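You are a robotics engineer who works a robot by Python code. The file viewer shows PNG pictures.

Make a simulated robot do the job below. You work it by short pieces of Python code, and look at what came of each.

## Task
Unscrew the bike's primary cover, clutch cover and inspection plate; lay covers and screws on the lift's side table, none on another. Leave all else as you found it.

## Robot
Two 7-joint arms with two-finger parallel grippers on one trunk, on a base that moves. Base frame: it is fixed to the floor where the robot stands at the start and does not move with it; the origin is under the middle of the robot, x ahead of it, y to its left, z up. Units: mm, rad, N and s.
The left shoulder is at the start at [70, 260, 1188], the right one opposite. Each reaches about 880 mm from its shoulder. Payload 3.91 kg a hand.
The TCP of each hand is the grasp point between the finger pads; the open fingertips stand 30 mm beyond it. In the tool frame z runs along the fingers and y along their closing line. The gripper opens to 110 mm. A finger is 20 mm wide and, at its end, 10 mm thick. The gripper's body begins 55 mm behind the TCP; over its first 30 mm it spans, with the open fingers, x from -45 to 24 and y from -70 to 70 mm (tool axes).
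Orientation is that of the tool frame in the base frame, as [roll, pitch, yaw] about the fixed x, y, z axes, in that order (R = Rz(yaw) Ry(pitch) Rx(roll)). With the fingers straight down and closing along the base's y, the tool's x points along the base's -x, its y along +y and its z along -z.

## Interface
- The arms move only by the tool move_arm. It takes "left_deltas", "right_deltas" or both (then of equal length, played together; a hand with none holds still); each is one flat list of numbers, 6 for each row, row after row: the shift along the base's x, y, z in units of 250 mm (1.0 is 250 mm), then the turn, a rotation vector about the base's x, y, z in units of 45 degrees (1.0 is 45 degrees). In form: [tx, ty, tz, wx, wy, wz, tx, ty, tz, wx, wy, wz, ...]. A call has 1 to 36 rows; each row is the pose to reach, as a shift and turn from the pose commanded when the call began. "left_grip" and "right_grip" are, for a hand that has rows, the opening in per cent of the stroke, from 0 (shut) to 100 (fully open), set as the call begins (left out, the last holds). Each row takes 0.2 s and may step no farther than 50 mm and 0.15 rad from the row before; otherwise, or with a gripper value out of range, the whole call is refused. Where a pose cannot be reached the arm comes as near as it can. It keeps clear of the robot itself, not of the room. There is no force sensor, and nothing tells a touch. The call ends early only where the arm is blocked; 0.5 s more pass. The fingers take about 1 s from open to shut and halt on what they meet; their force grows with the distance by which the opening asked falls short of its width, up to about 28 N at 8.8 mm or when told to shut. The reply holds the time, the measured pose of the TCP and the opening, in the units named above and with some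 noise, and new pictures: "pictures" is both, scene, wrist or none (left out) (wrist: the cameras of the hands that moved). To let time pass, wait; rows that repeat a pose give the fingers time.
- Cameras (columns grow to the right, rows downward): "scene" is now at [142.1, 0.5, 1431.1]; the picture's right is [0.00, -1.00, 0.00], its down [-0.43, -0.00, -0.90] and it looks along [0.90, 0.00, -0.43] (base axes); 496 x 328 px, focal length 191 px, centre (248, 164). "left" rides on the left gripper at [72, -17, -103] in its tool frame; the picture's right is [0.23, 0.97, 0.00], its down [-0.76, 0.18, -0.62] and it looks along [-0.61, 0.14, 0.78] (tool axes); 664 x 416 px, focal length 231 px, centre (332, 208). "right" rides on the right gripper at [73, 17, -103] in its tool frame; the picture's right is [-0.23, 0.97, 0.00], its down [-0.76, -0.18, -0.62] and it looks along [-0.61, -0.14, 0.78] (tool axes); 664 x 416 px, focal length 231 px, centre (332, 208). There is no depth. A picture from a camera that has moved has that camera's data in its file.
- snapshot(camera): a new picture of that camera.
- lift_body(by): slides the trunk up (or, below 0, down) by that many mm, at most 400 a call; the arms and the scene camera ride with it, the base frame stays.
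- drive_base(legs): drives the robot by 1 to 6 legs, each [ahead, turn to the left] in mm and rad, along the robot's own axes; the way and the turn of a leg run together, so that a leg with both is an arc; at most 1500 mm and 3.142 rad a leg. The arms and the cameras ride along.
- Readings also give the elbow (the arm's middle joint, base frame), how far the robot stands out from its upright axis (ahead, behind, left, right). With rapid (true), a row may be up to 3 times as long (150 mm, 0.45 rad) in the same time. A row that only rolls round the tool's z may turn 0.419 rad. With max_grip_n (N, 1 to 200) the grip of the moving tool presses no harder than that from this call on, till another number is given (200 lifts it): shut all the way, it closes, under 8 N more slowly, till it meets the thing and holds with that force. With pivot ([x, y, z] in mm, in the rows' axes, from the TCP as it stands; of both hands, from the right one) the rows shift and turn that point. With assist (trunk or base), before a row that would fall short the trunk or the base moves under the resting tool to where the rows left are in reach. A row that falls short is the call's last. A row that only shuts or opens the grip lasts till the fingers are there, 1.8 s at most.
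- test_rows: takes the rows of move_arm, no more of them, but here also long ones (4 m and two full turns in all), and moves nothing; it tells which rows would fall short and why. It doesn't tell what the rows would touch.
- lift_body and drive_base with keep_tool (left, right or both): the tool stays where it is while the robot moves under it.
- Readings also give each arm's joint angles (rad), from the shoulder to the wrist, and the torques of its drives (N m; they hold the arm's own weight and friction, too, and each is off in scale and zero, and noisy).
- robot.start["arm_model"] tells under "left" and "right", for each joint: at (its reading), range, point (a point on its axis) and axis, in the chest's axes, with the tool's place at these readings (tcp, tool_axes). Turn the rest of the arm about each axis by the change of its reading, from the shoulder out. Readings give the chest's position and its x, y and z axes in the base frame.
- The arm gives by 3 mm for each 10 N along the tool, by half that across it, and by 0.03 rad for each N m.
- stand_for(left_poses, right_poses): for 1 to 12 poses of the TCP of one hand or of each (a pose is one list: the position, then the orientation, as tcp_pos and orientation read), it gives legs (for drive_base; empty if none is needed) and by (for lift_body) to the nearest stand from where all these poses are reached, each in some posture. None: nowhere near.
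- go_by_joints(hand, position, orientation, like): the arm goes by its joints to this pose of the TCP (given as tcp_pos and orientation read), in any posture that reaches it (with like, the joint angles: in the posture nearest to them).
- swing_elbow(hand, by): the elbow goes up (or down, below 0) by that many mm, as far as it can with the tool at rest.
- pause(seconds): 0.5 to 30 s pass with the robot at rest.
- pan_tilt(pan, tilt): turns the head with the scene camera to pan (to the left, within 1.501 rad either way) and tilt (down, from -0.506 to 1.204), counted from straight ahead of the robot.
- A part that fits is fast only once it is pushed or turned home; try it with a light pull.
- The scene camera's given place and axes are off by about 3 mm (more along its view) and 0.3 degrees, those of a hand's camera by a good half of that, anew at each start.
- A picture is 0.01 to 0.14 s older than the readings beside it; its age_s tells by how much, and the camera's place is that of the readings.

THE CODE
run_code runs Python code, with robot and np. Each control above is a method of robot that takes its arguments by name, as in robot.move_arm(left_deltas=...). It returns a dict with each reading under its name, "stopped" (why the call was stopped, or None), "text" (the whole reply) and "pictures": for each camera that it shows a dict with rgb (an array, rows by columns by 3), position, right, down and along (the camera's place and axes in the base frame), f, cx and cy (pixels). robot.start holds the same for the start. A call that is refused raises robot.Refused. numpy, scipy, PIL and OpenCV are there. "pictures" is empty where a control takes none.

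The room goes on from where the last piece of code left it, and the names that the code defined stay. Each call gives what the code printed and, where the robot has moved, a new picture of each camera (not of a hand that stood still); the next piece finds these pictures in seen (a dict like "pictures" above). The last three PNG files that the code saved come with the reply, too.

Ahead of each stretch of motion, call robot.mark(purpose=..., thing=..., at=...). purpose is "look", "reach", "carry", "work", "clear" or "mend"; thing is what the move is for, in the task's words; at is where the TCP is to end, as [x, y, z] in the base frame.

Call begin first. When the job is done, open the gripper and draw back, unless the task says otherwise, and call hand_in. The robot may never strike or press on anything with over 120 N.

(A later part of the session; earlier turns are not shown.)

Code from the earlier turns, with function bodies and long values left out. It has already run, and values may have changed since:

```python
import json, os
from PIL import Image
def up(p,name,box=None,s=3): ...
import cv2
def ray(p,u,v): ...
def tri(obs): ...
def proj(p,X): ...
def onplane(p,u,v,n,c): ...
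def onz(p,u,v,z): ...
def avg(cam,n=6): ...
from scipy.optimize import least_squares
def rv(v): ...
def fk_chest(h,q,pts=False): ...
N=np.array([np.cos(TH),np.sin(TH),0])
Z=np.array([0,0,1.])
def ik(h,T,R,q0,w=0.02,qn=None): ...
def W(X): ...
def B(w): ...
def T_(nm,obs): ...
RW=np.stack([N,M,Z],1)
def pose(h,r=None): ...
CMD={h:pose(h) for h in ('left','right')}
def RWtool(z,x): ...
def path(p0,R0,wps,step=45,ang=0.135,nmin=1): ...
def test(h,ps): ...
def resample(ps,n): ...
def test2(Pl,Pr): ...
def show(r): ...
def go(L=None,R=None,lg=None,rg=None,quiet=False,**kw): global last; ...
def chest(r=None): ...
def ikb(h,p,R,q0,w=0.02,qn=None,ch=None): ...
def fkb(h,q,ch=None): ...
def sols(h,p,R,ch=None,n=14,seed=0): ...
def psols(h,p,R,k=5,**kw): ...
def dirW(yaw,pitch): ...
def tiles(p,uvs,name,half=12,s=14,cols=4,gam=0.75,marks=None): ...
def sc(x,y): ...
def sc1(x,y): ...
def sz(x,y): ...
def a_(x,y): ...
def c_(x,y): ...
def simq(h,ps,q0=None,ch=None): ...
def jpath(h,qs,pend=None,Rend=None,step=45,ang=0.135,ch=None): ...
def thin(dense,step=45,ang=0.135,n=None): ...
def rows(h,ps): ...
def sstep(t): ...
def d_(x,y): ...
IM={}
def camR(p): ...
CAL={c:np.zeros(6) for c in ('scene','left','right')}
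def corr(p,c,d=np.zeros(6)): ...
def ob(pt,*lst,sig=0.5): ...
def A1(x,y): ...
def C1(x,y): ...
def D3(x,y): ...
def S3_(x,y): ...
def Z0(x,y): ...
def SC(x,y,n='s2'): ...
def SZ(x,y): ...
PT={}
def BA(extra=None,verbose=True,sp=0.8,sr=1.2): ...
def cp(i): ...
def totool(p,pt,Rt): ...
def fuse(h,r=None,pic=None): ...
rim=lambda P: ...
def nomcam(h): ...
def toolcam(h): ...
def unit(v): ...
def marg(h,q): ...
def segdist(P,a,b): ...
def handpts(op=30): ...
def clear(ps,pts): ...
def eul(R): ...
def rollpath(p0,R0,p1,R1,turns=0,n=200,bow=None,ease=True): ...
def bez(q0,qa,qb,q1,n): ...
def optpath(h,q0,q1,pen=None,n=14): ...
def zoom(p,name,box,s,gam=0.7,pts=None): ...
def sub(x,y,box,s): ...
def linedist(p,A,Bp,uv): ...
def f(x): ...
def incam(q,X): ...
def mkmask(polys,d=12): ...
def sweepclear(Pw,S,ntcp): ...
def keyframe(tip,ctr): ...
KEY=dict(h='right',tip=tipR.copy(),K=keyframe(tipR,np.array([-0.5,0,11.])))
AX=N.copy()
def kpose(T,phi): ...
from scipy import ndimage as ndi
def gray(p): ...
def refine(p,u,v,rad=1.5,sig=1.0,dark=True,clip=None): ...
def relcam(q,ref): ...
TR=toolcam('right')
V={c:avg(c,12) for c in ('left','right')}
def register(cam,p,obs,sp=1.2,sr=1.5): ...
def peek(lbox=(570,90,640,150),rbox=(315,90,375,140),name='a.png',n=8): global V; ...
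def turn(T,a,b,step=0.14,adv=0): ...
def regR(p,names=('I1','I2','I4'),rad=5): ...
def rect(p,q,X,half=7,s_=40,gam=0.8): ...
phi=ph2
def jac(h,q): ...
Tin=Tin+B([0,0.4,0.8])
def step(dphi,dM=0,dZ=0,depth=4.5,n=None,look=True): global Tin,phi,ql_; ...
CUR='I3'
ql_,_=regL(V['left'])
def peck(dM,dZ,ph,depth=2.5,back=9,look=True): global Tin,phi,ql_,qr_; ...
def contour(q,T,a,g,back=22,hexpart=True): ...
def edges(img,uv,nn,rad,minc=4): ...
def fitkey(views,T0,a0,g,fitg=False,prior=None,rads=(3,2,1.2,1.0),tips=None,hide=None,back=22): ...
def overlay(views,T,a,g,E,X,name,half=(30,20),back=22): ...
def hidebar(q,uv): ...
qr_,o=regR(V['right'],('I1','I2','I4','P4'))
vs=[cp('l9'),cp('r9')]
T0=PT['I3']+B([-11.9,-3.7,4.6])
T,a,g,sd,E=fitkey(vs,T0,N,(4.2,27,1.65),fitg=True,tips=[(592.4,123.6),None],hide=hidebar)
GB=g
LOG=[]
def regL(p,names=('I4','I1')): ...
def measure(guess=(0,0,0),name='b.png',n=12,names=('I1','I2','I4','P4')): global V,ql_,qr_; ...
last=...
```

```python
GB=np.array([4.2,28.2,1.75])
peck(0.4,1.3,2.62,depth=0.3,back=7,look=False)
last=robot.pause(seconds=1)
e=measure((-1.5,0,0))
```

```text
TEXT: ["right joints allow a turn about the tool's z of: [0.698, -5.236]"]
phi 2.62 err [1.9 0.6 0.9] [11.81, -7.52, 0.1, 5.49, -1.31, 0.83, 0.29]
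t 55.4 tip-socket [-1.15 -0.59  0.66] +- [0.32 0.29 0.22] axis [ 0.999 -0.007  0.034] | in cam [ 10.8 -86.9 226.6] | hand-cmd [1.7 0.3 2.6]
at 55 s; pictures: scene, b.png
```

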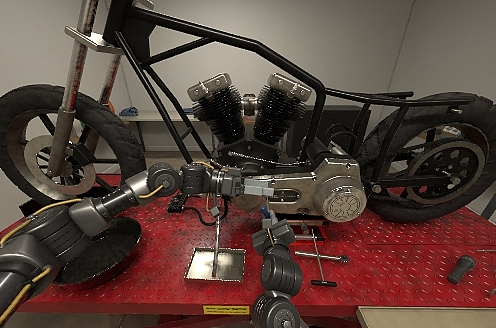

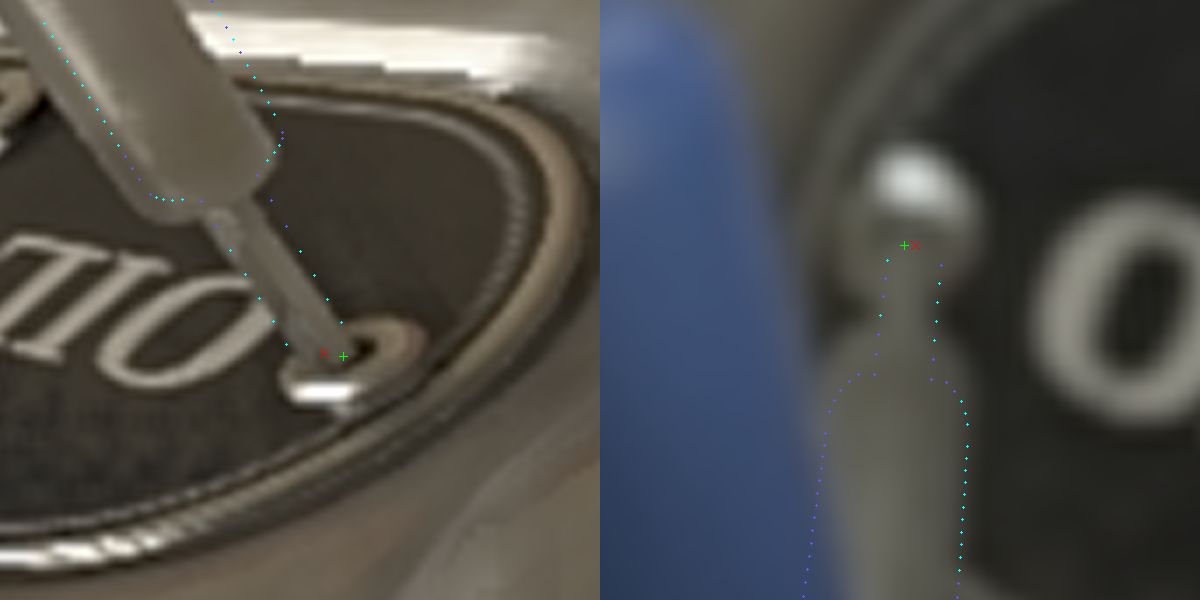

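```python
def score(views,T,a,g,hide=hidebar):
    s_=0
    for q in views:
        uv,nn=contour(q,T,a,g);e,w=edges(np.asarray(q['rgb'],np.float32),uv,nn,1.0);w=w*hide(q,uv)
        s_+=(w*np.exp(-0.5*(np.linalg.norm(e-uv,axis=1)/0.4)**2)).sum()
    return s_
def bestfit(vs,X,guess,spread=1.8):
    out=[]
    for d_ in ([0,0,0],[0,0,1],[0,0,-1],[0,1,0],[0,-1,0],[1,0,0],[-1,0,0]):
        f_=fitkey(vs,X+B(np.array(guess,float)+spread*np.array(d_)),N,GB,hide=hidebar,rads=(2.5,1.5,1.0))
        out.append((score(vs,*f_[:3]),f_))
    out.sort(key=lambda t:-t[0]);return out[0][1],out[0][0]
def measure(guess=(0,0,0),name='b.png',n=12,names=('I1','I2','I4','P4'),new=True):
    global V,ql_,qr_
    if new: V={c:avg(c,n) for c in ('left','right')}
    ql_,_=regL(V['left']);qr_,_=regR(V['right'],names)
    vs=[ql_,qr_];(T,a,g,sd,E),sc_=bestfit(vs,PT[CUR],guess)
    if name: overlay(vs,T,a,g,E,PT[CUR],name,half=(40,20))
    Tc=CMD['right'][0]+CMD['right'][1]@KEY['tip'];Th=qr_['position']+camR(qr_)@np.array([9.1,-91,225.8])
    print('t',last['time'],'tip-socket',W(T-PT[CUR]).round(2),'+-',sd.round(2),'axis',W(a).round(3),'| in cam',incam(qr_,T).round(1),'| hand-cmd',W(Th-Tc).round(1),'score',round(sc_))
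    LOG.append(dict(t=last['time'],V=V,ql=ql_,qr=qr_,T=T,a=a,cmd=CMD['right'],phi=phi,r=last))
    return W(T-PT[CUR])
e=measure((0,0,1.5),new=False)
ims=[]
for L_ in (dict(V=dict(right=IM['r9'][1])),LOG[0],LOG[3],LOG[-1]):
    zoom(L_['V']['right'],'_t.png',(295,90,375,250),5);ims.append(np.array(Image.open('_t.png')))
os.remove('_t.png');Image.fromarray(np.hstack(ims)).save('a.png')
```

```text
t 55.4 tip-socket [ 0.1  -0.49  0.65] +- [0.14 0.24 0.17] axis [ 1.    -0.019 -0.017] | in cam [ 10.8 -87.7 227.6] | hand-cmd [1.7 0.3 2.6] score 56
at 55 s; pictures: b.png, a.png
```

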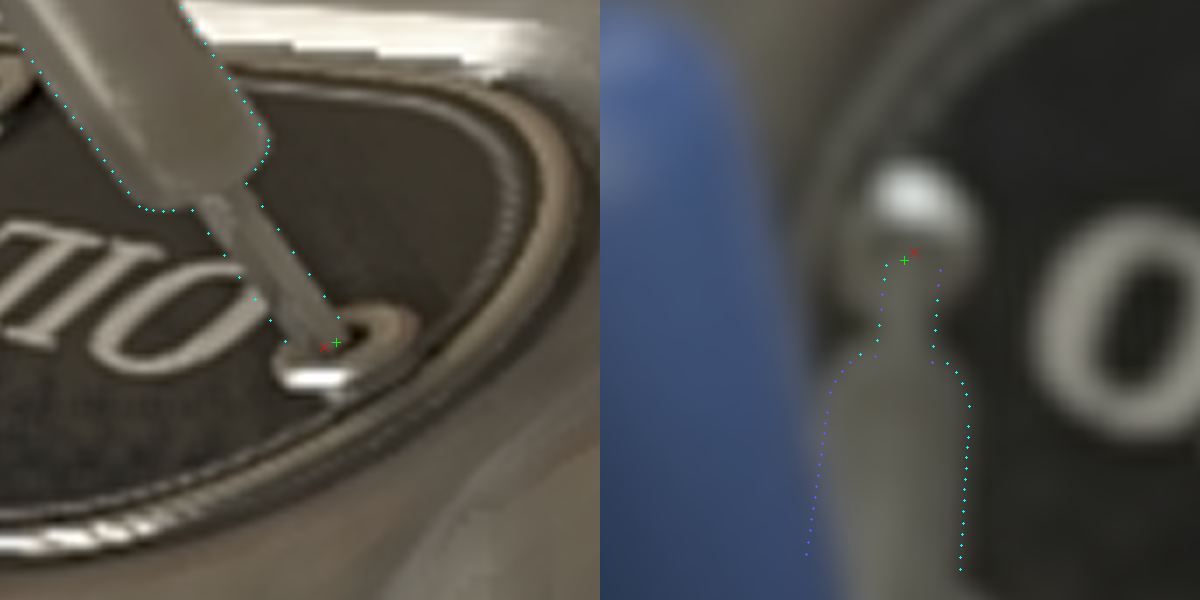

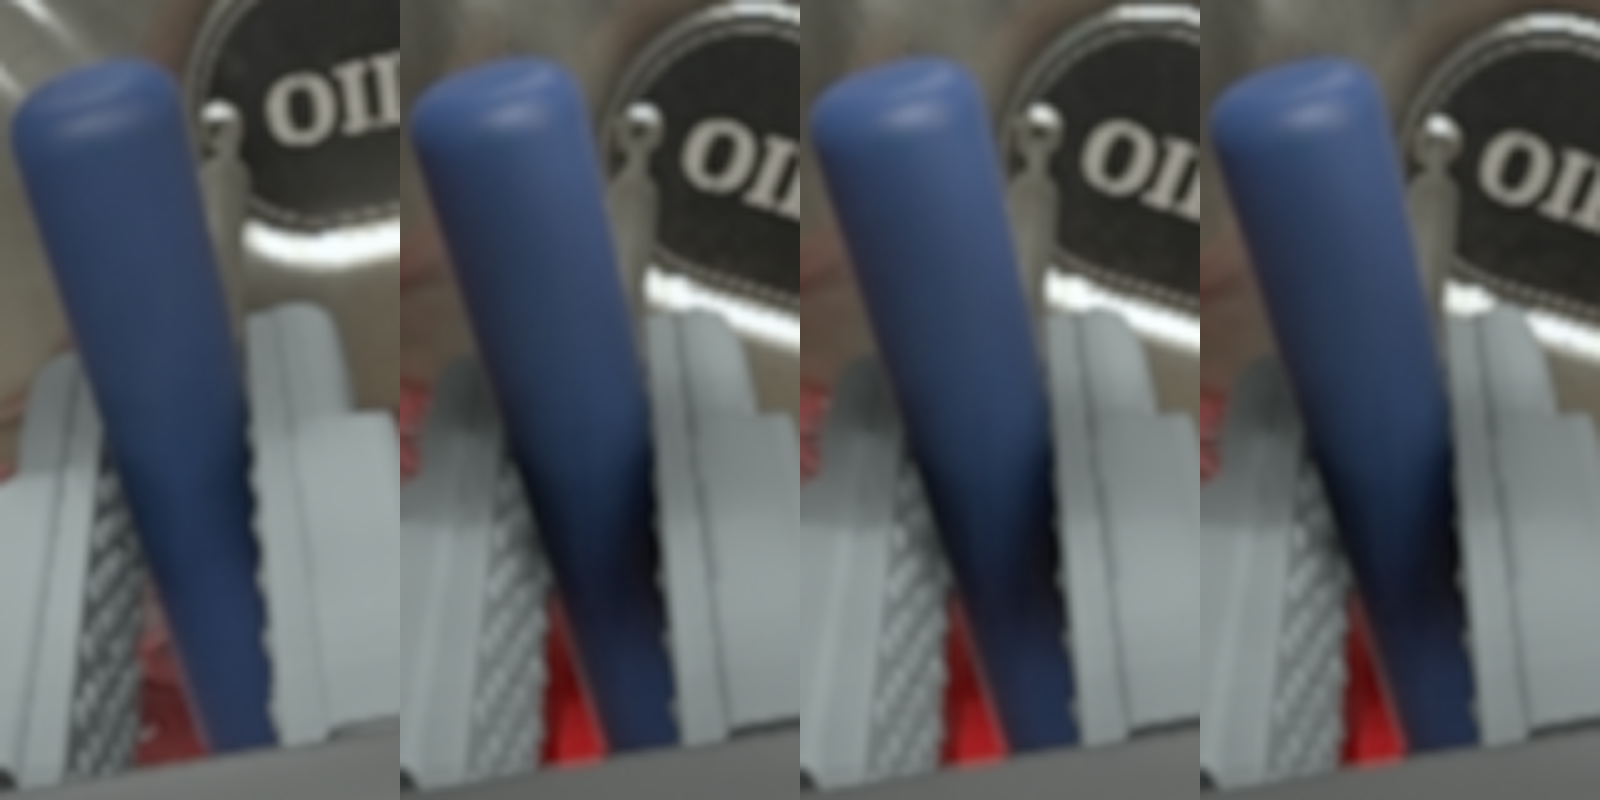

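```python
Tin=Tin+B([0,0.3,-0.35])
robot.mark(purpose='work',thing='unscrew the front screw of the inspection plate',at=kpose(Tin+2.5*N,phi)[0].tolist())
r=go(R=[kpose(Tin+d_*N,phi) for d_ in (-0.3,1,2.3,2.3,2.3)],quiet=True)
e=measure((0.5,-0.3,0.3));print(last['right_joint torques'])
```

```text
TEXT: ["right joints allow a turn about the tool's z of: [0.698, -5.411]"]
t 56.6 tip-socket [0.07 1.12 0.84] +- [0.18 0.33 0.23] axis [ 1.    -0.    -0.008] | in cam [  9.9 -87.7 226.4] | hand-cmd [0.6 0.6 2.7] score 54
[11.72, -6.86, 0.17, 5.55, -1.64, 0.78, 0.29]
at 57 s; pictures: scene, b.png
```

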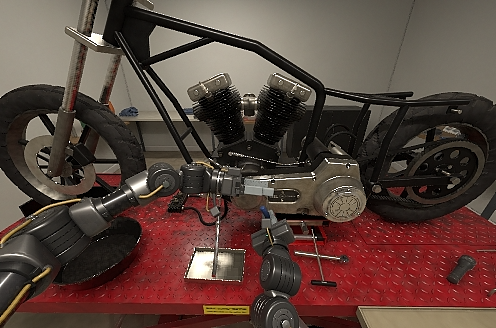

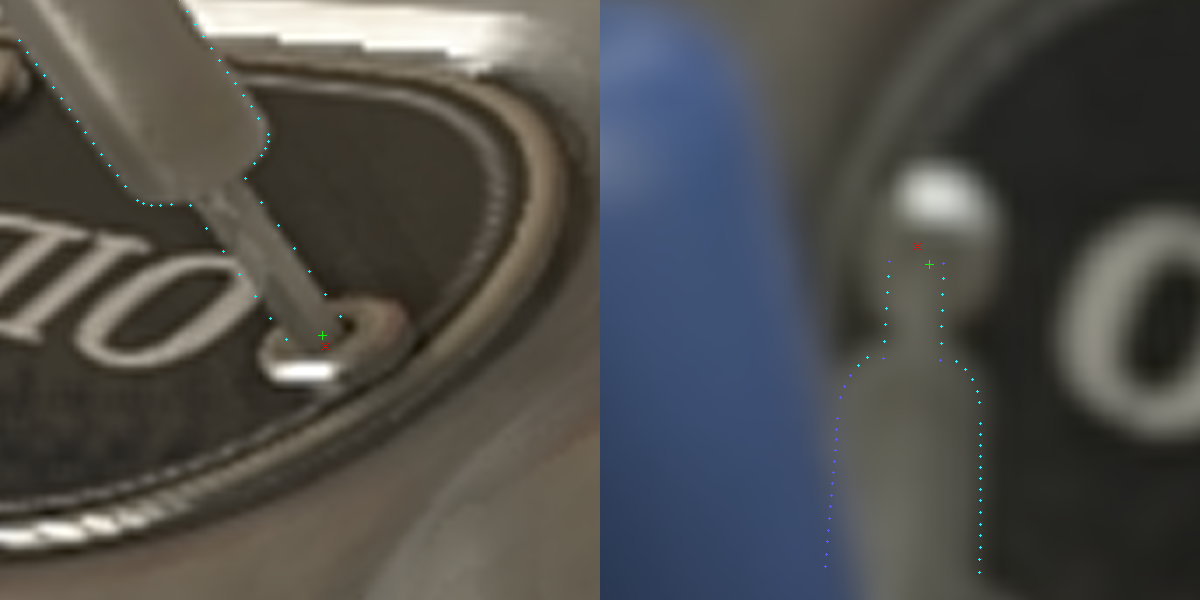

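```python
r=go(R=[kpose(Tin+d_*N,phi) for d_ in (3.3,4.5,4.5,4.5)],quiet=True)
e=measure((1.5,0.1,0.4));print(last['right_joint torques'])
for L_ in LOG[-3:]:
    T=L_['qr']['position']+camR(L_['qr'])@np.array([10.7,-88,227.6]);print(L_['t'],W(T-PT['I3']).round(2),(proj(L_['ql'],L_['T'])-proj(L_['ql'],PT['I3'])).round(2))
ims=[]
for L_ in LOG[-3:]:
    zoom(L_['V']['left'],'_t.png',(585,100,630,145),12);ims.append(np.array(Image.open('_t.png')))
os.remove('_t.png');Image.fromarray(np.hstack(ims)).save('a.png')
```

```text
TEXT: ["right joints allow a turn about the tool's z of: [0.698, -5.411]"]
t 57.6 tip-socket [ 0.73 -0.4   0.04] +- [0.17 0.25 0.19] axis [ 0.999 -0.031 -0.02 ] | in cam [ 11.5 -87.  227.6] | hand-cmd [-1.5  0.9  2.7] score 54
[12.93, -7.26, 1.02, 5.02, -1.38, 1.05, 0.24]
55.4 [ 0.31 -0.35  0.82] [-1.79  0.73]
56.6 [1.22 0.26 0.53] [0.53 1.55]
57.6 [1.35 0.61 0.53] [-0.29  0.54]
at 58 s; pictures: scene, b.png, a.png
```

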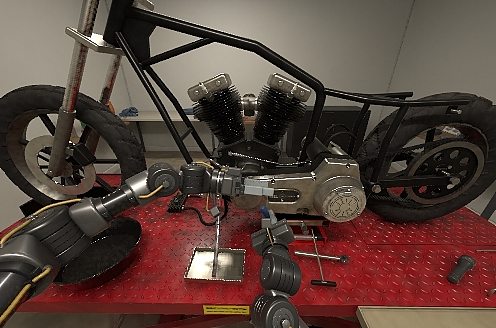

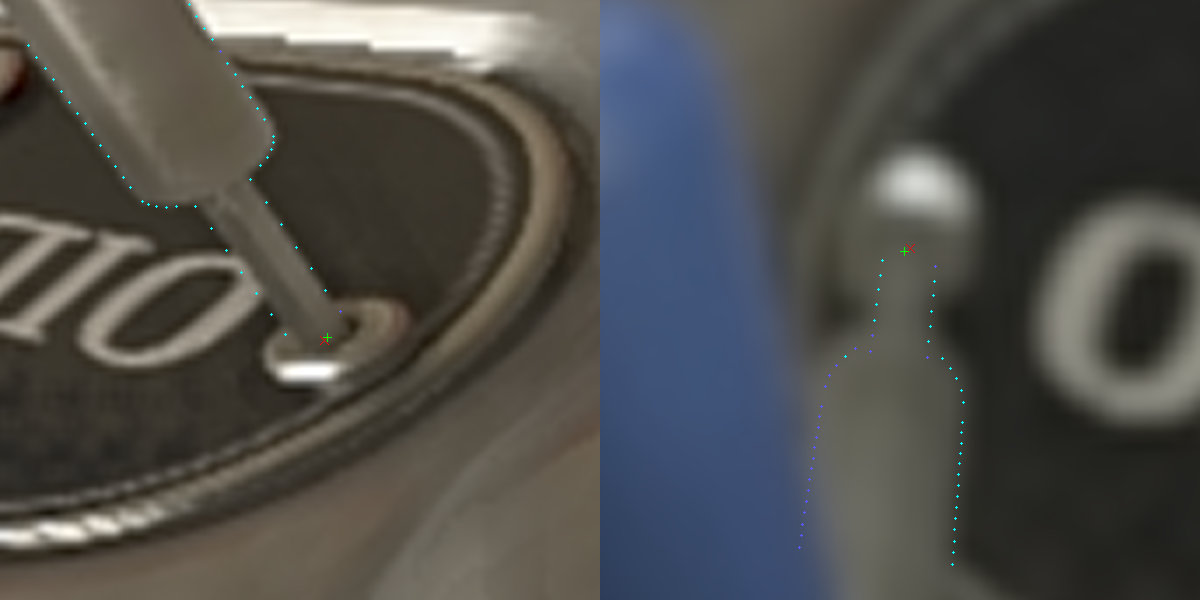

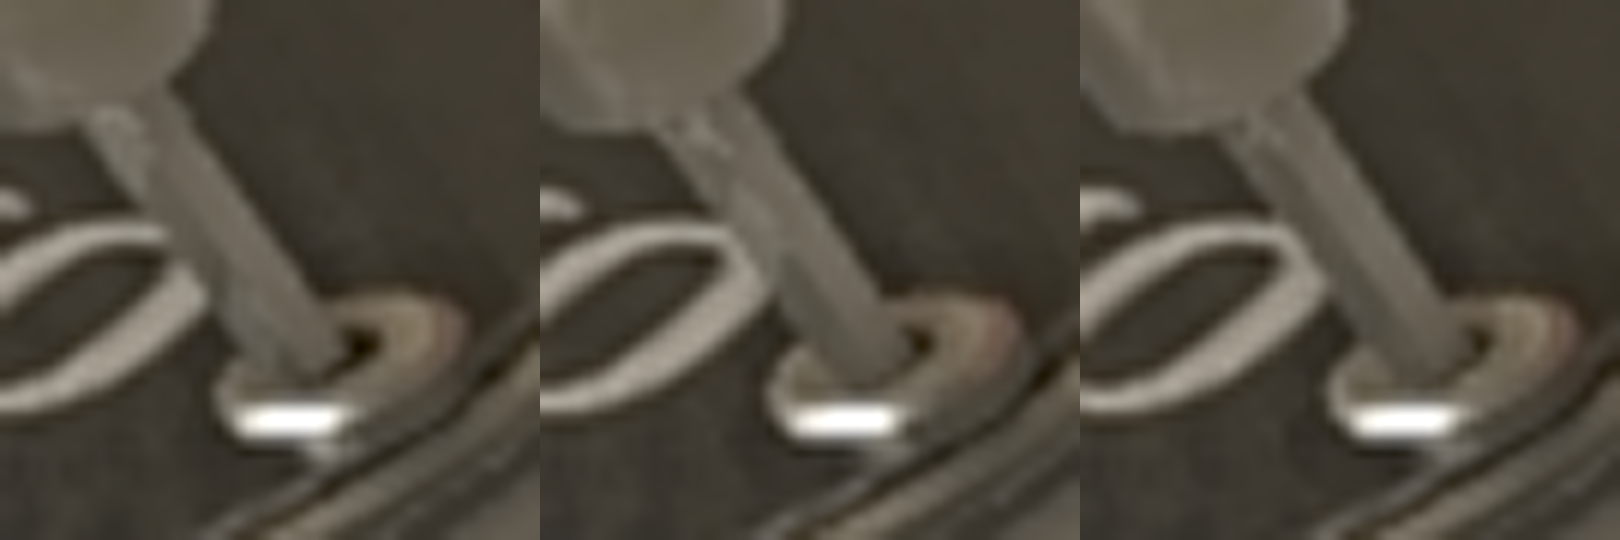

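```python
def rock(ph,depth=4.0,step=0.075,hold=2):
    global phi
    P=turn(Tin+depth*AX,phi,ph,step=step);phi=ph
    return go(R=P+[P[-1]]*hold,quiet=True)
def strip(k=3,box=(585,100,630,145),s_=12):
    ims=[]
    for L_ in LOG[-k:]:
        zoom(L_['V']['left'],'_t.png',box,s_);ims.append(np.array(Image.open('_t.png')))
    os.remove('_t.png');Image.fromarray(np.hstack(ims)).save('a.png')
rock(2.32)
e=measure((1,0,0.3));print(last['right_joint torques']);strip()
```

```text
TEXT: ["right joints allow a turn about the tool's z of: [0.873, -5.061]"]
t 59.1 tip-socket [ 1.22 -1.36  0.04] +- [0.19 0.36 0.22] axis [ 0.999 -0.034 -0.019] | in cam [ 11.8 -86.6 228.7] | hand-cmd [-1.2  1.6  2.2] score 58
[13.29, -6.31, 1.6, 4.69, -0.96, 1.18, 0.23]
at 59 s; pictures: scene, right, b.png, a.png
```

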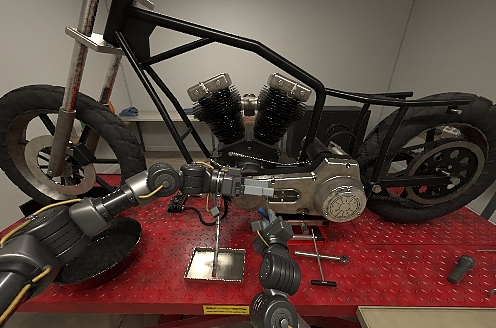

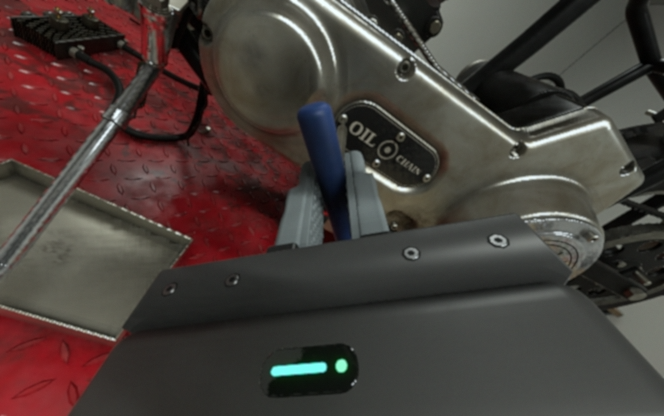

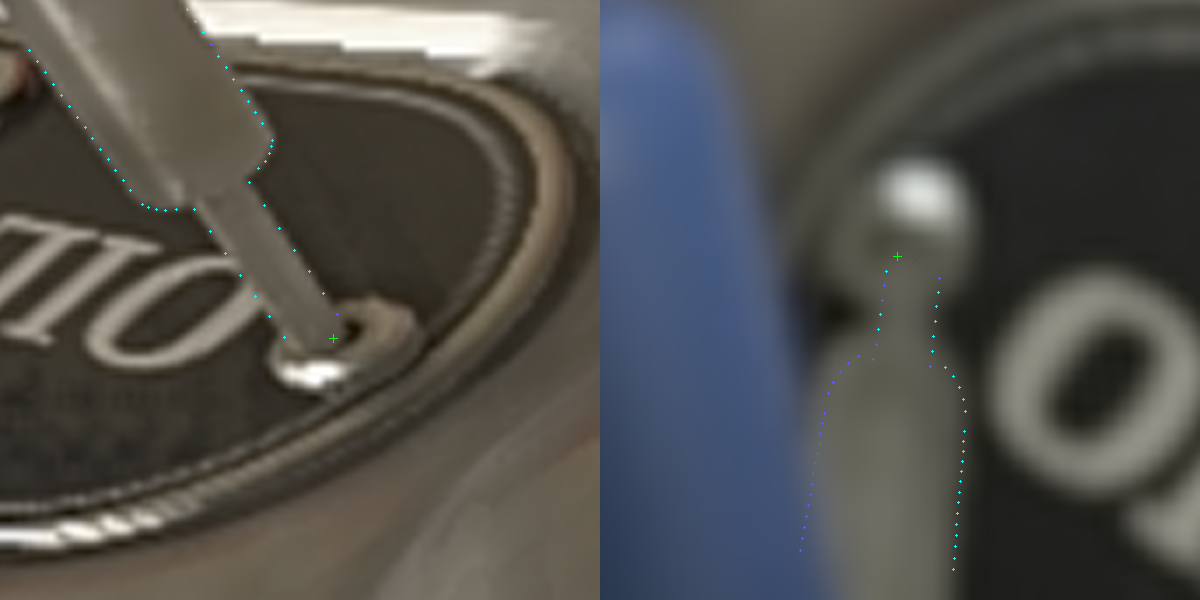

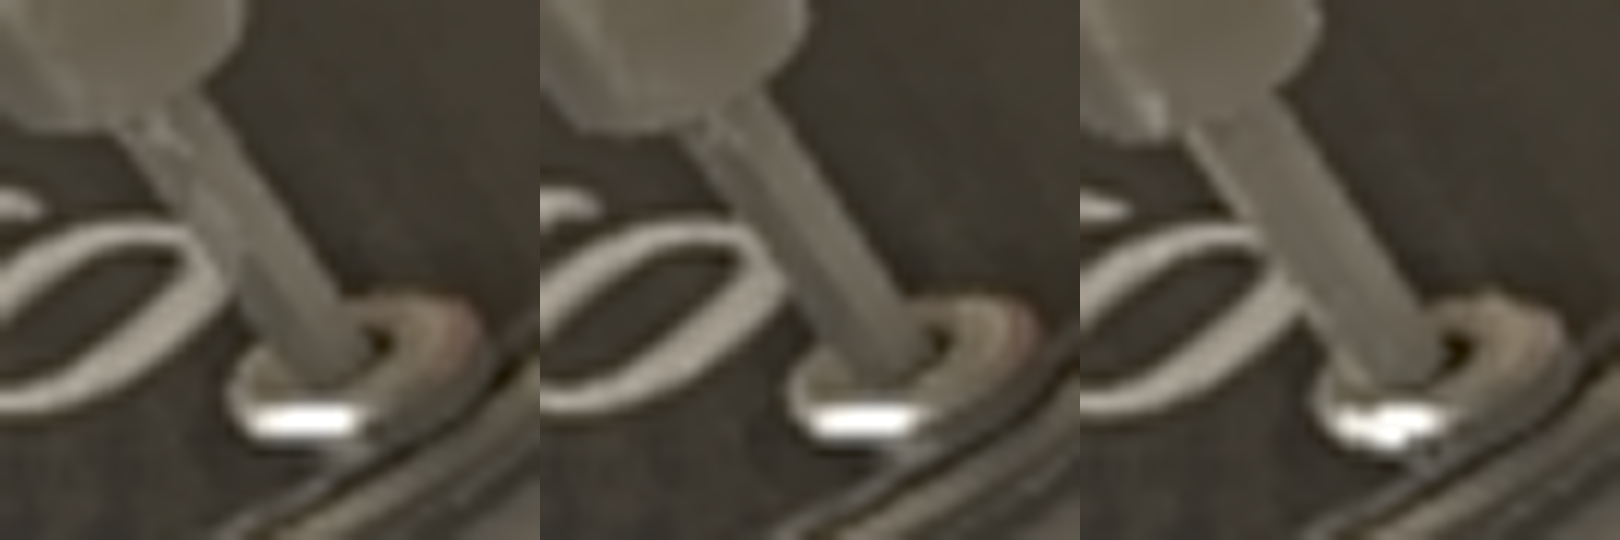

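```python
rock(3.0)
e=measure((1,0.5,0.3));print(last['right_joint torques']);strip()
```

```text
TEXT: ["right joints allow a turn about the tool's z of: [0.349, -5.76]"]
t 61.8 tip-socket [ 2.41  0.22 -0.16] +- [0.19 0.28 0.17] axis [ 0.999 -0.019 -0.044] | in cam [ 12.1 -86.3 226.9] | hand-cmd [1.6 0.7 3.7] score 54
[11.48, -7.37, -0.26, 5.52, -0.88, 0.88, 0.25]
at 62 s; pictures: scene, right, b.png, a.png
```

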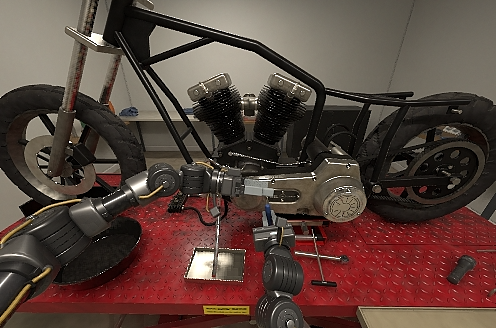

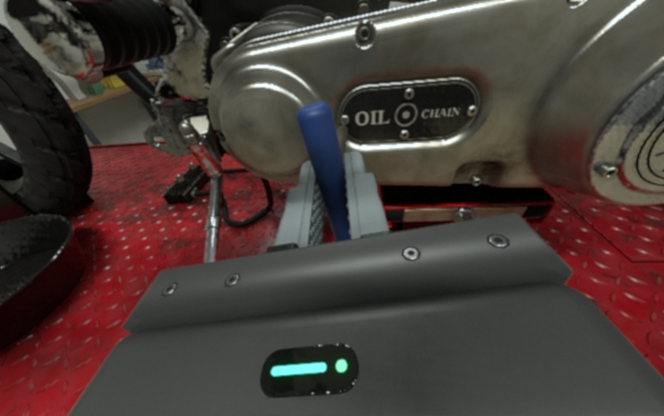

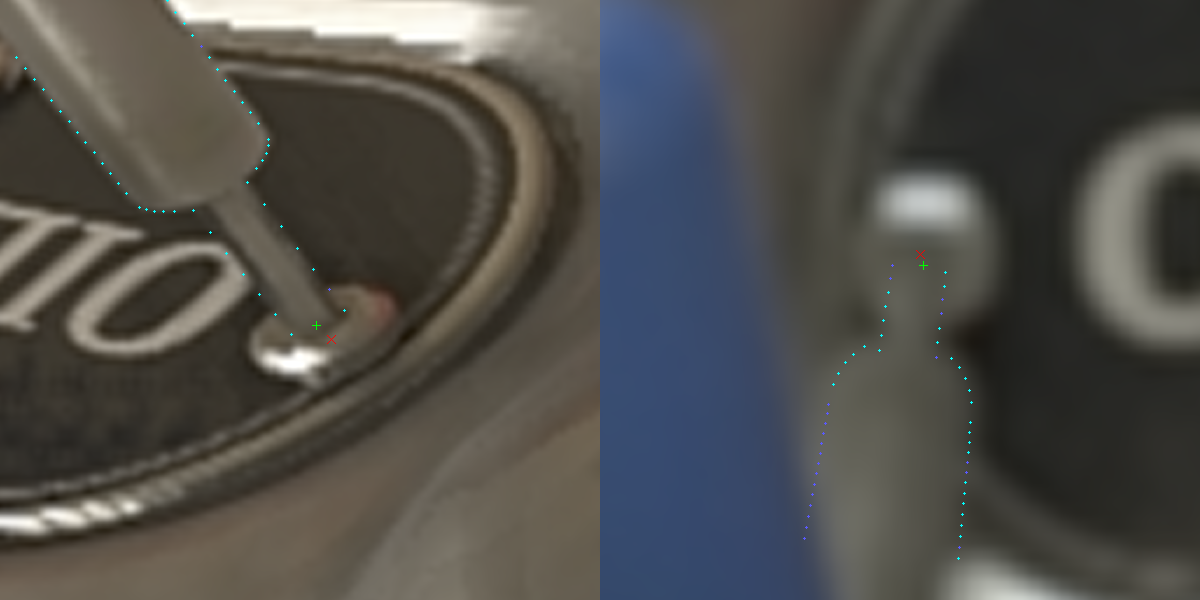

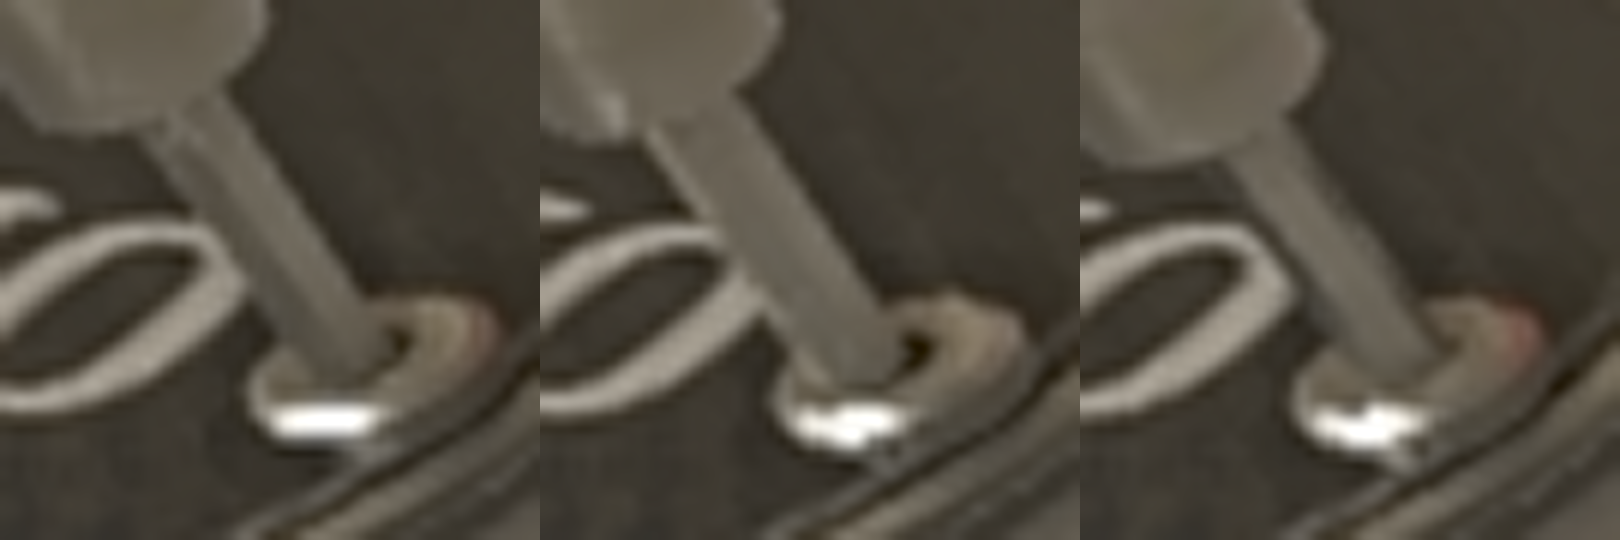

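```python
def setkey(tc_new,tc_old):
    """key has pivoted in the grip: move the tool-frame tip by the shift seen in the own camera"""
    d=camR(TR)@(np.array(tc_new)-np.array(tc_old));a=KEY['K'][:,2];d=d-a*(d@a)
    KEY['tip']=KEY['tip']+d;KEY['K']=keyframe(KEY['tip'],np.array([0.3,0,10.]));KEY['tc']=np.array(tc_new,float)
print(KEY['tip'],W(Tin-PT['I3']))
setkey([12.0,-86.4,227.3],[9.6,-89.8,226.5])
Tnow=CMD['right'][0]+CMD['right'][1]@KEY['tip'];print(KEY['tip'],np.degrees(np.arccos(KEY['K'][2,2])),W(Tnow-PT['I3']))
Tin=Tnow-4.0*N
P=[kpose(Tin+5*N,phi),kpose(Tin+5.5*N,phi)]+turn(Tin+5.5*N,phi,phi-1.57,step=0.13)
Pall=turn(Tin+5.5*N,phi,-2.3,step=0.3);o=simq('right',Pall);print([x[0].round(2).tolist() for x in o[::3]],o[-1][0].round(2),test('right',Pall))
r=go(R=P);phi-=1.57
print(r['right_joint torques'])
e=measure((2.5,0,0),names=('I1','I4','P4'));strip()
```

```text
[  1.66927796   8.69003689 130.83357526] [-1.15568688  2.24384456  0.6629468 ]
[ -1.92624936  10.38684309 130.80270283] 5.025358461397813 [ 2.84431312  0.05785219 -2.658101  ]
[[0.41, -0.01, -0.8, 1.95, 0.9, -0.7, 2.4], [0.5, -0.0, -0.91, 1.94, 1.13, -0.78, 1.44], [0.57, -0.02, -1.01, 1.89, 1.34, -0.76, 0.49], [0.62, 0.0, -1.13, 1.83, 1.45, -0.7, -0.34], [0.67, 0.06, -1.24, 1.81, 1.47, -0.66, -1.1], [0.73, 0.14, -1.36, 1.82, 1.46, -0.69, -1.85]] [ 0.78  0.19 -1.43  1.85  1.46 -0.74 -2.37] every row is in reach
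TEXT: ["right joints allow a turn about the tool's z of: [1.222, -4.014]"]
t=65.2 stopped=None
 left W=[ 837.5  -43.9 1139.9] err=[ 1.1  1.9 -0.2] rot=[-0.001 -0.002 -0.   ] grip=109.8 q=[ 1.39  0.45 -1.23  1.48 -0.51  0.53  1.67]
 right W=[ 849.1  -82.5 1011.5] err=[-0.1 -0.7  0.9] rot=[-0.    -0.001 -0.002] grip=15.5 q=[ 0.5  -0.04 -0.92  1.92  1.2  -0.76  0.99]
[12.09, -5.73, 1.17, 4.18, -1.36, 0.8, 0.3]
t 65.2 tip-socket [ 3.29 -1.25 -0.83] +- [0.28 0.44 0.25] axis [ 1.    -0.006 -0.001] | in cam [ 13.6 -82.8 227.1] | hand-cmd [ 2.7  6.3 -2.4] score 52
at 65 s; pictures: scene, right, b.png, a.png
```

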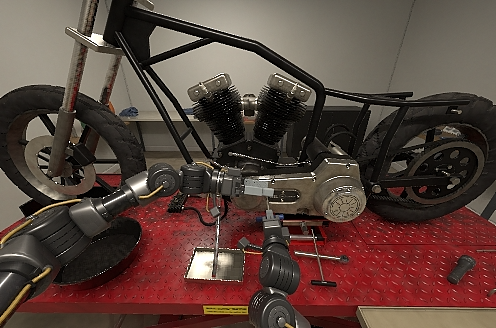

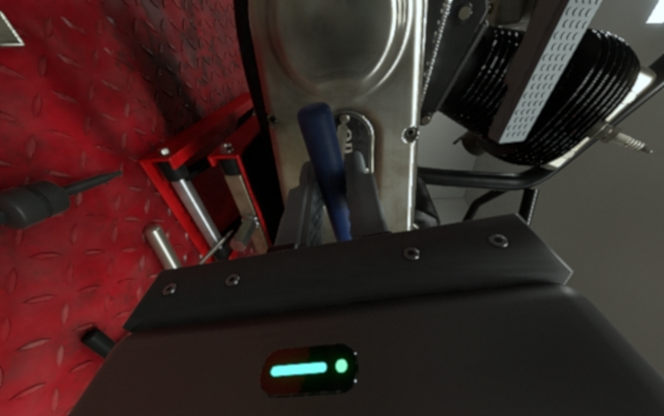

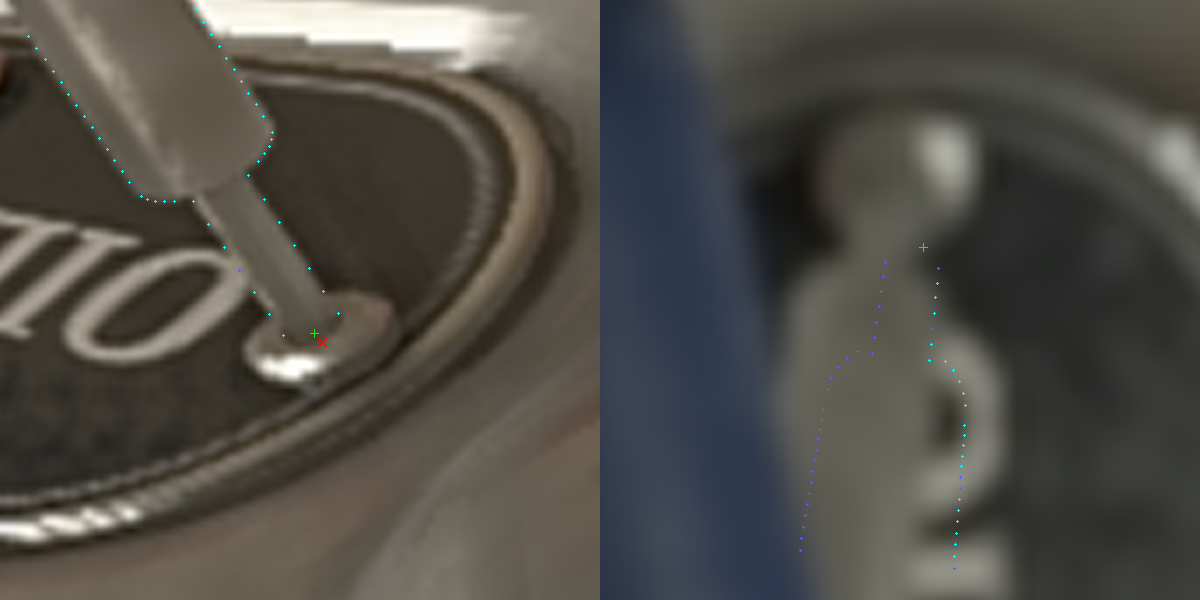

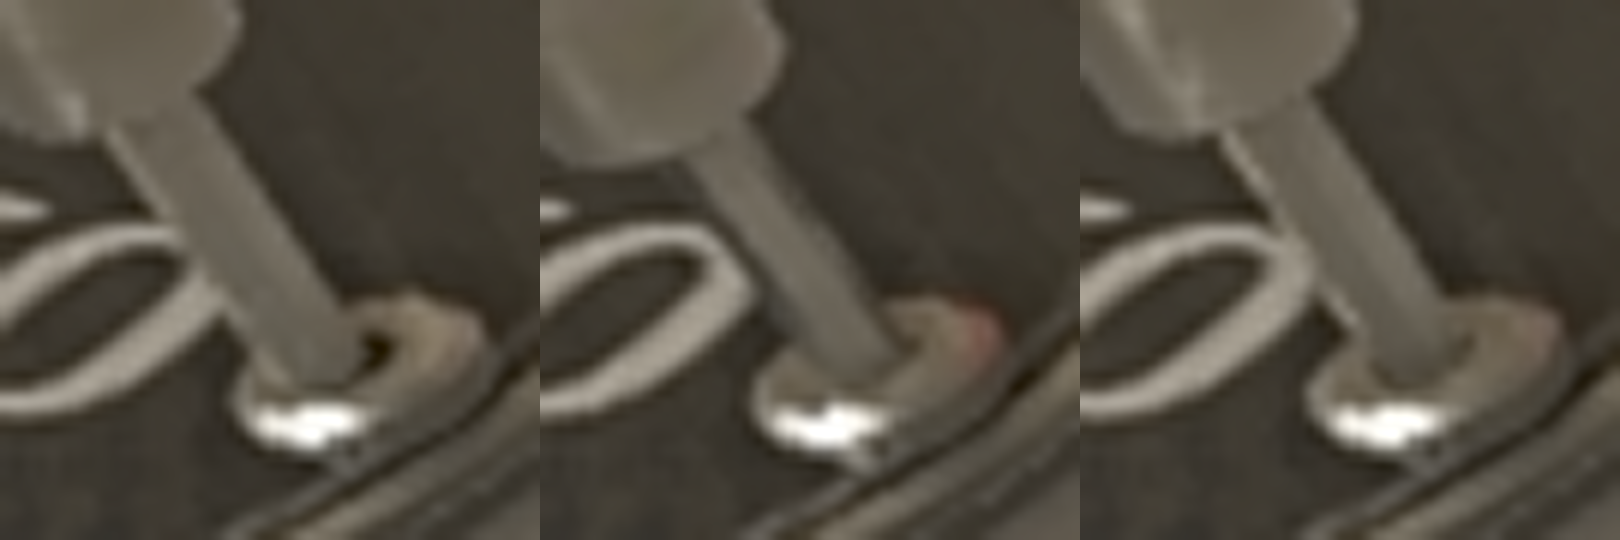

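```python
r=go(R=turn(Tin+5.5*N,phi,-2.6,step=0.145));phi=-2.6
print(r['right_joint torques'])
def measL(guess=(1.5,0,0),name='b.png',n=12,lat=0.15):
    """left camera only, tip assumed on the screw's axis"""
    global V,ql_
    V={c:avg(c,n) for c in ('left','right')}
    ql_,_=regL(V['left']);best=[]
    for dn in (-2,0,2):
        f_=fitkey([ql_],PT[CUR]+B(guess)+dn*N,N,GB,prior=[3,lat,lat],rads=(2.5,1.5,1.0));best.append((score([ql_],*f_[:3]),f_))
    T,a,g,sd,E=max(best,key=lambda t:t[0])[1]
    overlay([ql_],T,a,g,E,PT[CUR],name,half=(40,))
    print('tip-socket',W(T-PT[CUR]).round(2),W(a).round(3))
    LOG.append(dict(t=last['time'],V=V,ql=ql_,T=T,a=a,cmd=CMD['right'],phi=phi,r=last))
measL();strip()
zoom(V['right'],'c.png',(295,90,375,170),8)
```

```text
TEXT: ["right joints allow a turn about the tool's z of: [3.665, -0.349]"]
t=71.2 stopped=None
 left W=[ 837.4  -43.7 1140. ] err=[ 1.   2.1 -0.1] rot=[-0.001 -0.002 -0.   ] grip=109.8 q=[ 1.39  0.45 -1.23  1.48 -0.51  0.53  1.67]
 right W=[ 846.9  -81.1 1009.7] err=[-2.3  0.9  0.8] rot=[-0.005  0.002  0.005] grip=15.5 q=[ 0.6   0.15 -1.15  1.89  1.19 -0.68 -2.74]
[14.25, -3.36, 4.05, 3.92, 0.08, 1.17, 0.22]
tip-socket [ 0.11  0.32 -0.04] [ 0.999 -0.028 -0.024]
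at 71 s; pictures: scene, right, b.png, a.png, c.png
```

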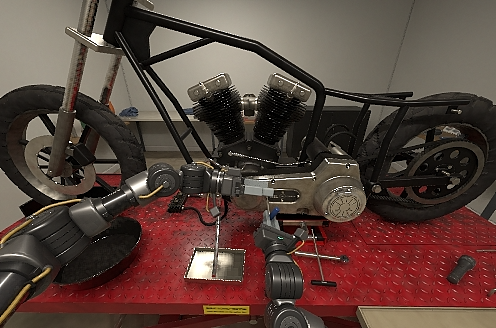

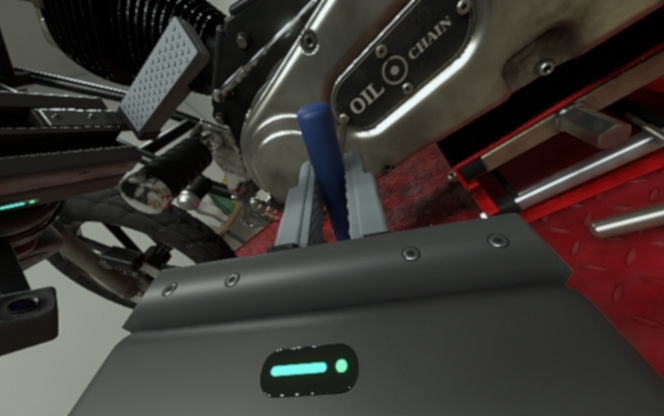

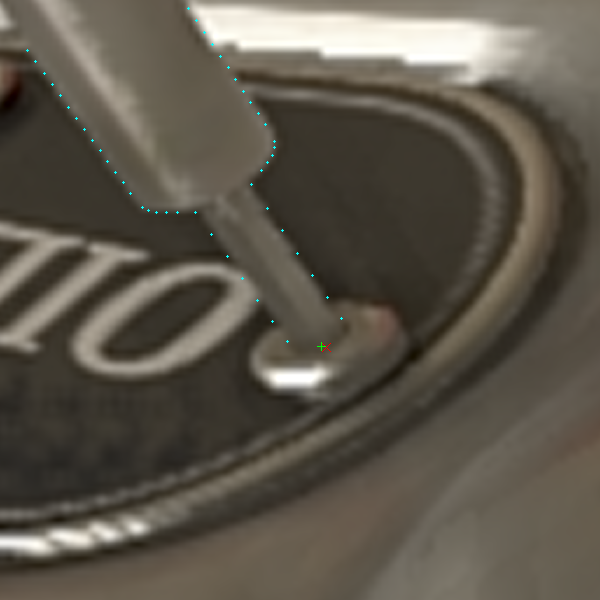

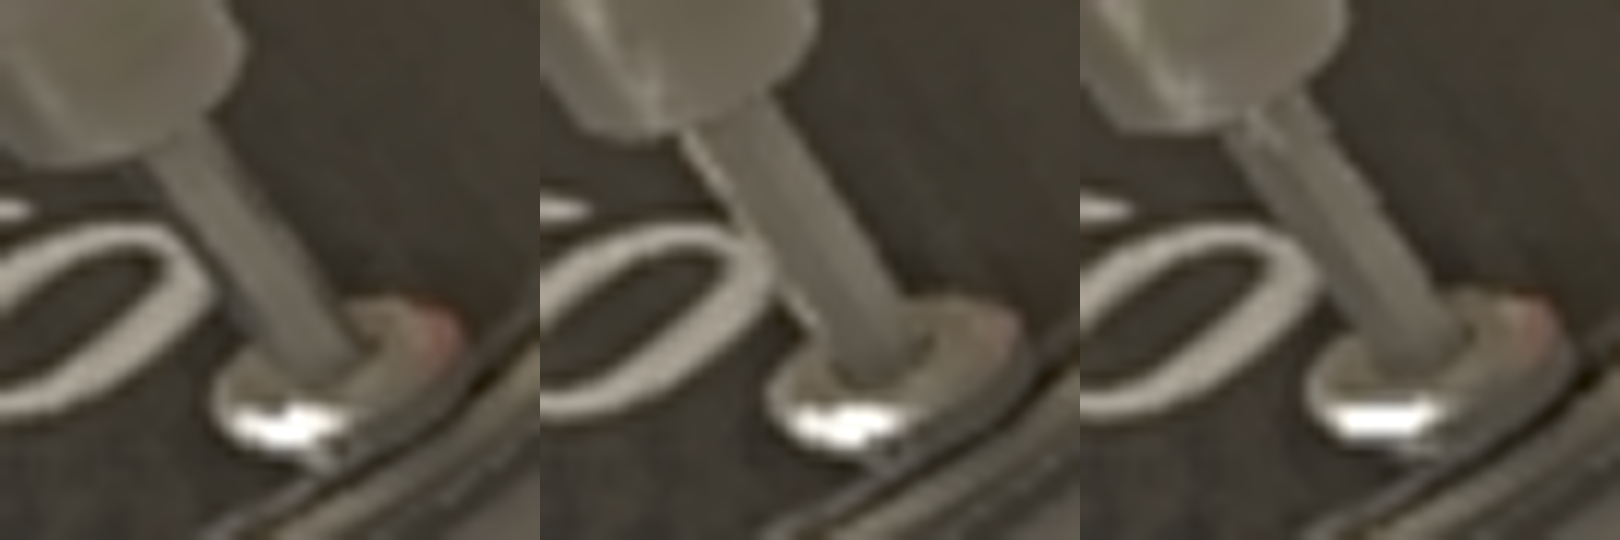

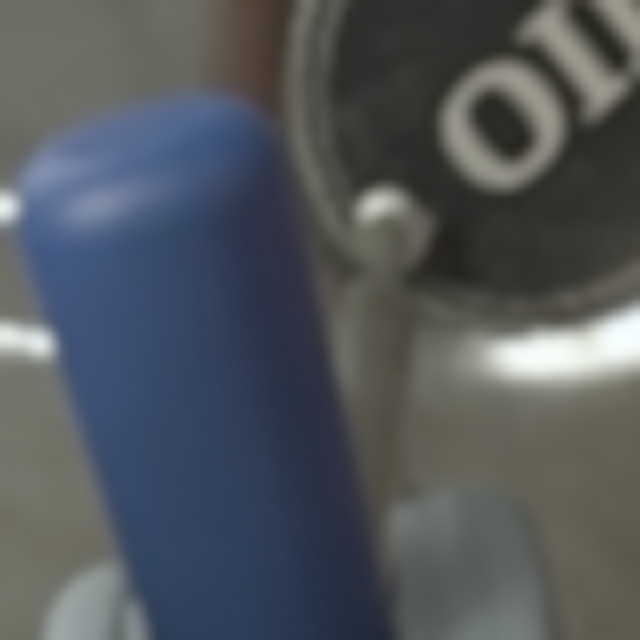

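```python
I3_0=PT['I3'].copy()
ph=phi+5*np.pi/3
P=[kpose(Tin+d_*N,phi) for d_ in (0,-6)]+turn(Tin-9*N,phi,ph,step=0.36)+[kpose(Tin+d_*N,ph) for d_ in (-9,-6,-3.5,-2,-2,-2)];phi=ph
r=go(R=P,rapid=True)
PT['I3']=I3_0-0.8*N
e=measure((-1.5,0,0));print(last['right_joint torques'])
Image.fromarray(np.hstack([rect(V['left'],ql_,I3_0),rect(IM['l9'][1],cp('l9'),I3_0)])).save('a.png')
```

```text
TEXT: ["right joints allow a turn about the tool's z of: [0.0, -5.411]"]
t=75.9 stopped=None
 left W=[ 838.   -43.6 1139.7] err=[ 1.6  2.2 -0.4] rot=[-0.001 -0.002 -0.   ] grip=109.8 q=[ 1.39  0.45 -1.23  1.48 -0.51  0.53  1.67]
 right W=[ 841.1  -81.7 1009.4] err=[-0.6  0.7 -0.3] rot=[-0.003  0.002  0.003] grip=15.5 q=[ 0.32 -0.11 -0.66  1.98  0.78 -0.67  2.23]
t 75.9 tip-socket [ 0.73 -1.72  1.37] +- [0.14 0.15 0.12] axis [ 1.    -0.003  0.027] | in cam [ 14.6 -91.  229.4] | hand-cmd [-0.2  3.9  4.8] score 64
[11.15, -7.89, -0.62, 6.2, -1.11, 1.1, 0.23]
at 76 s; pictures: scene, right, b.png, a.png
```

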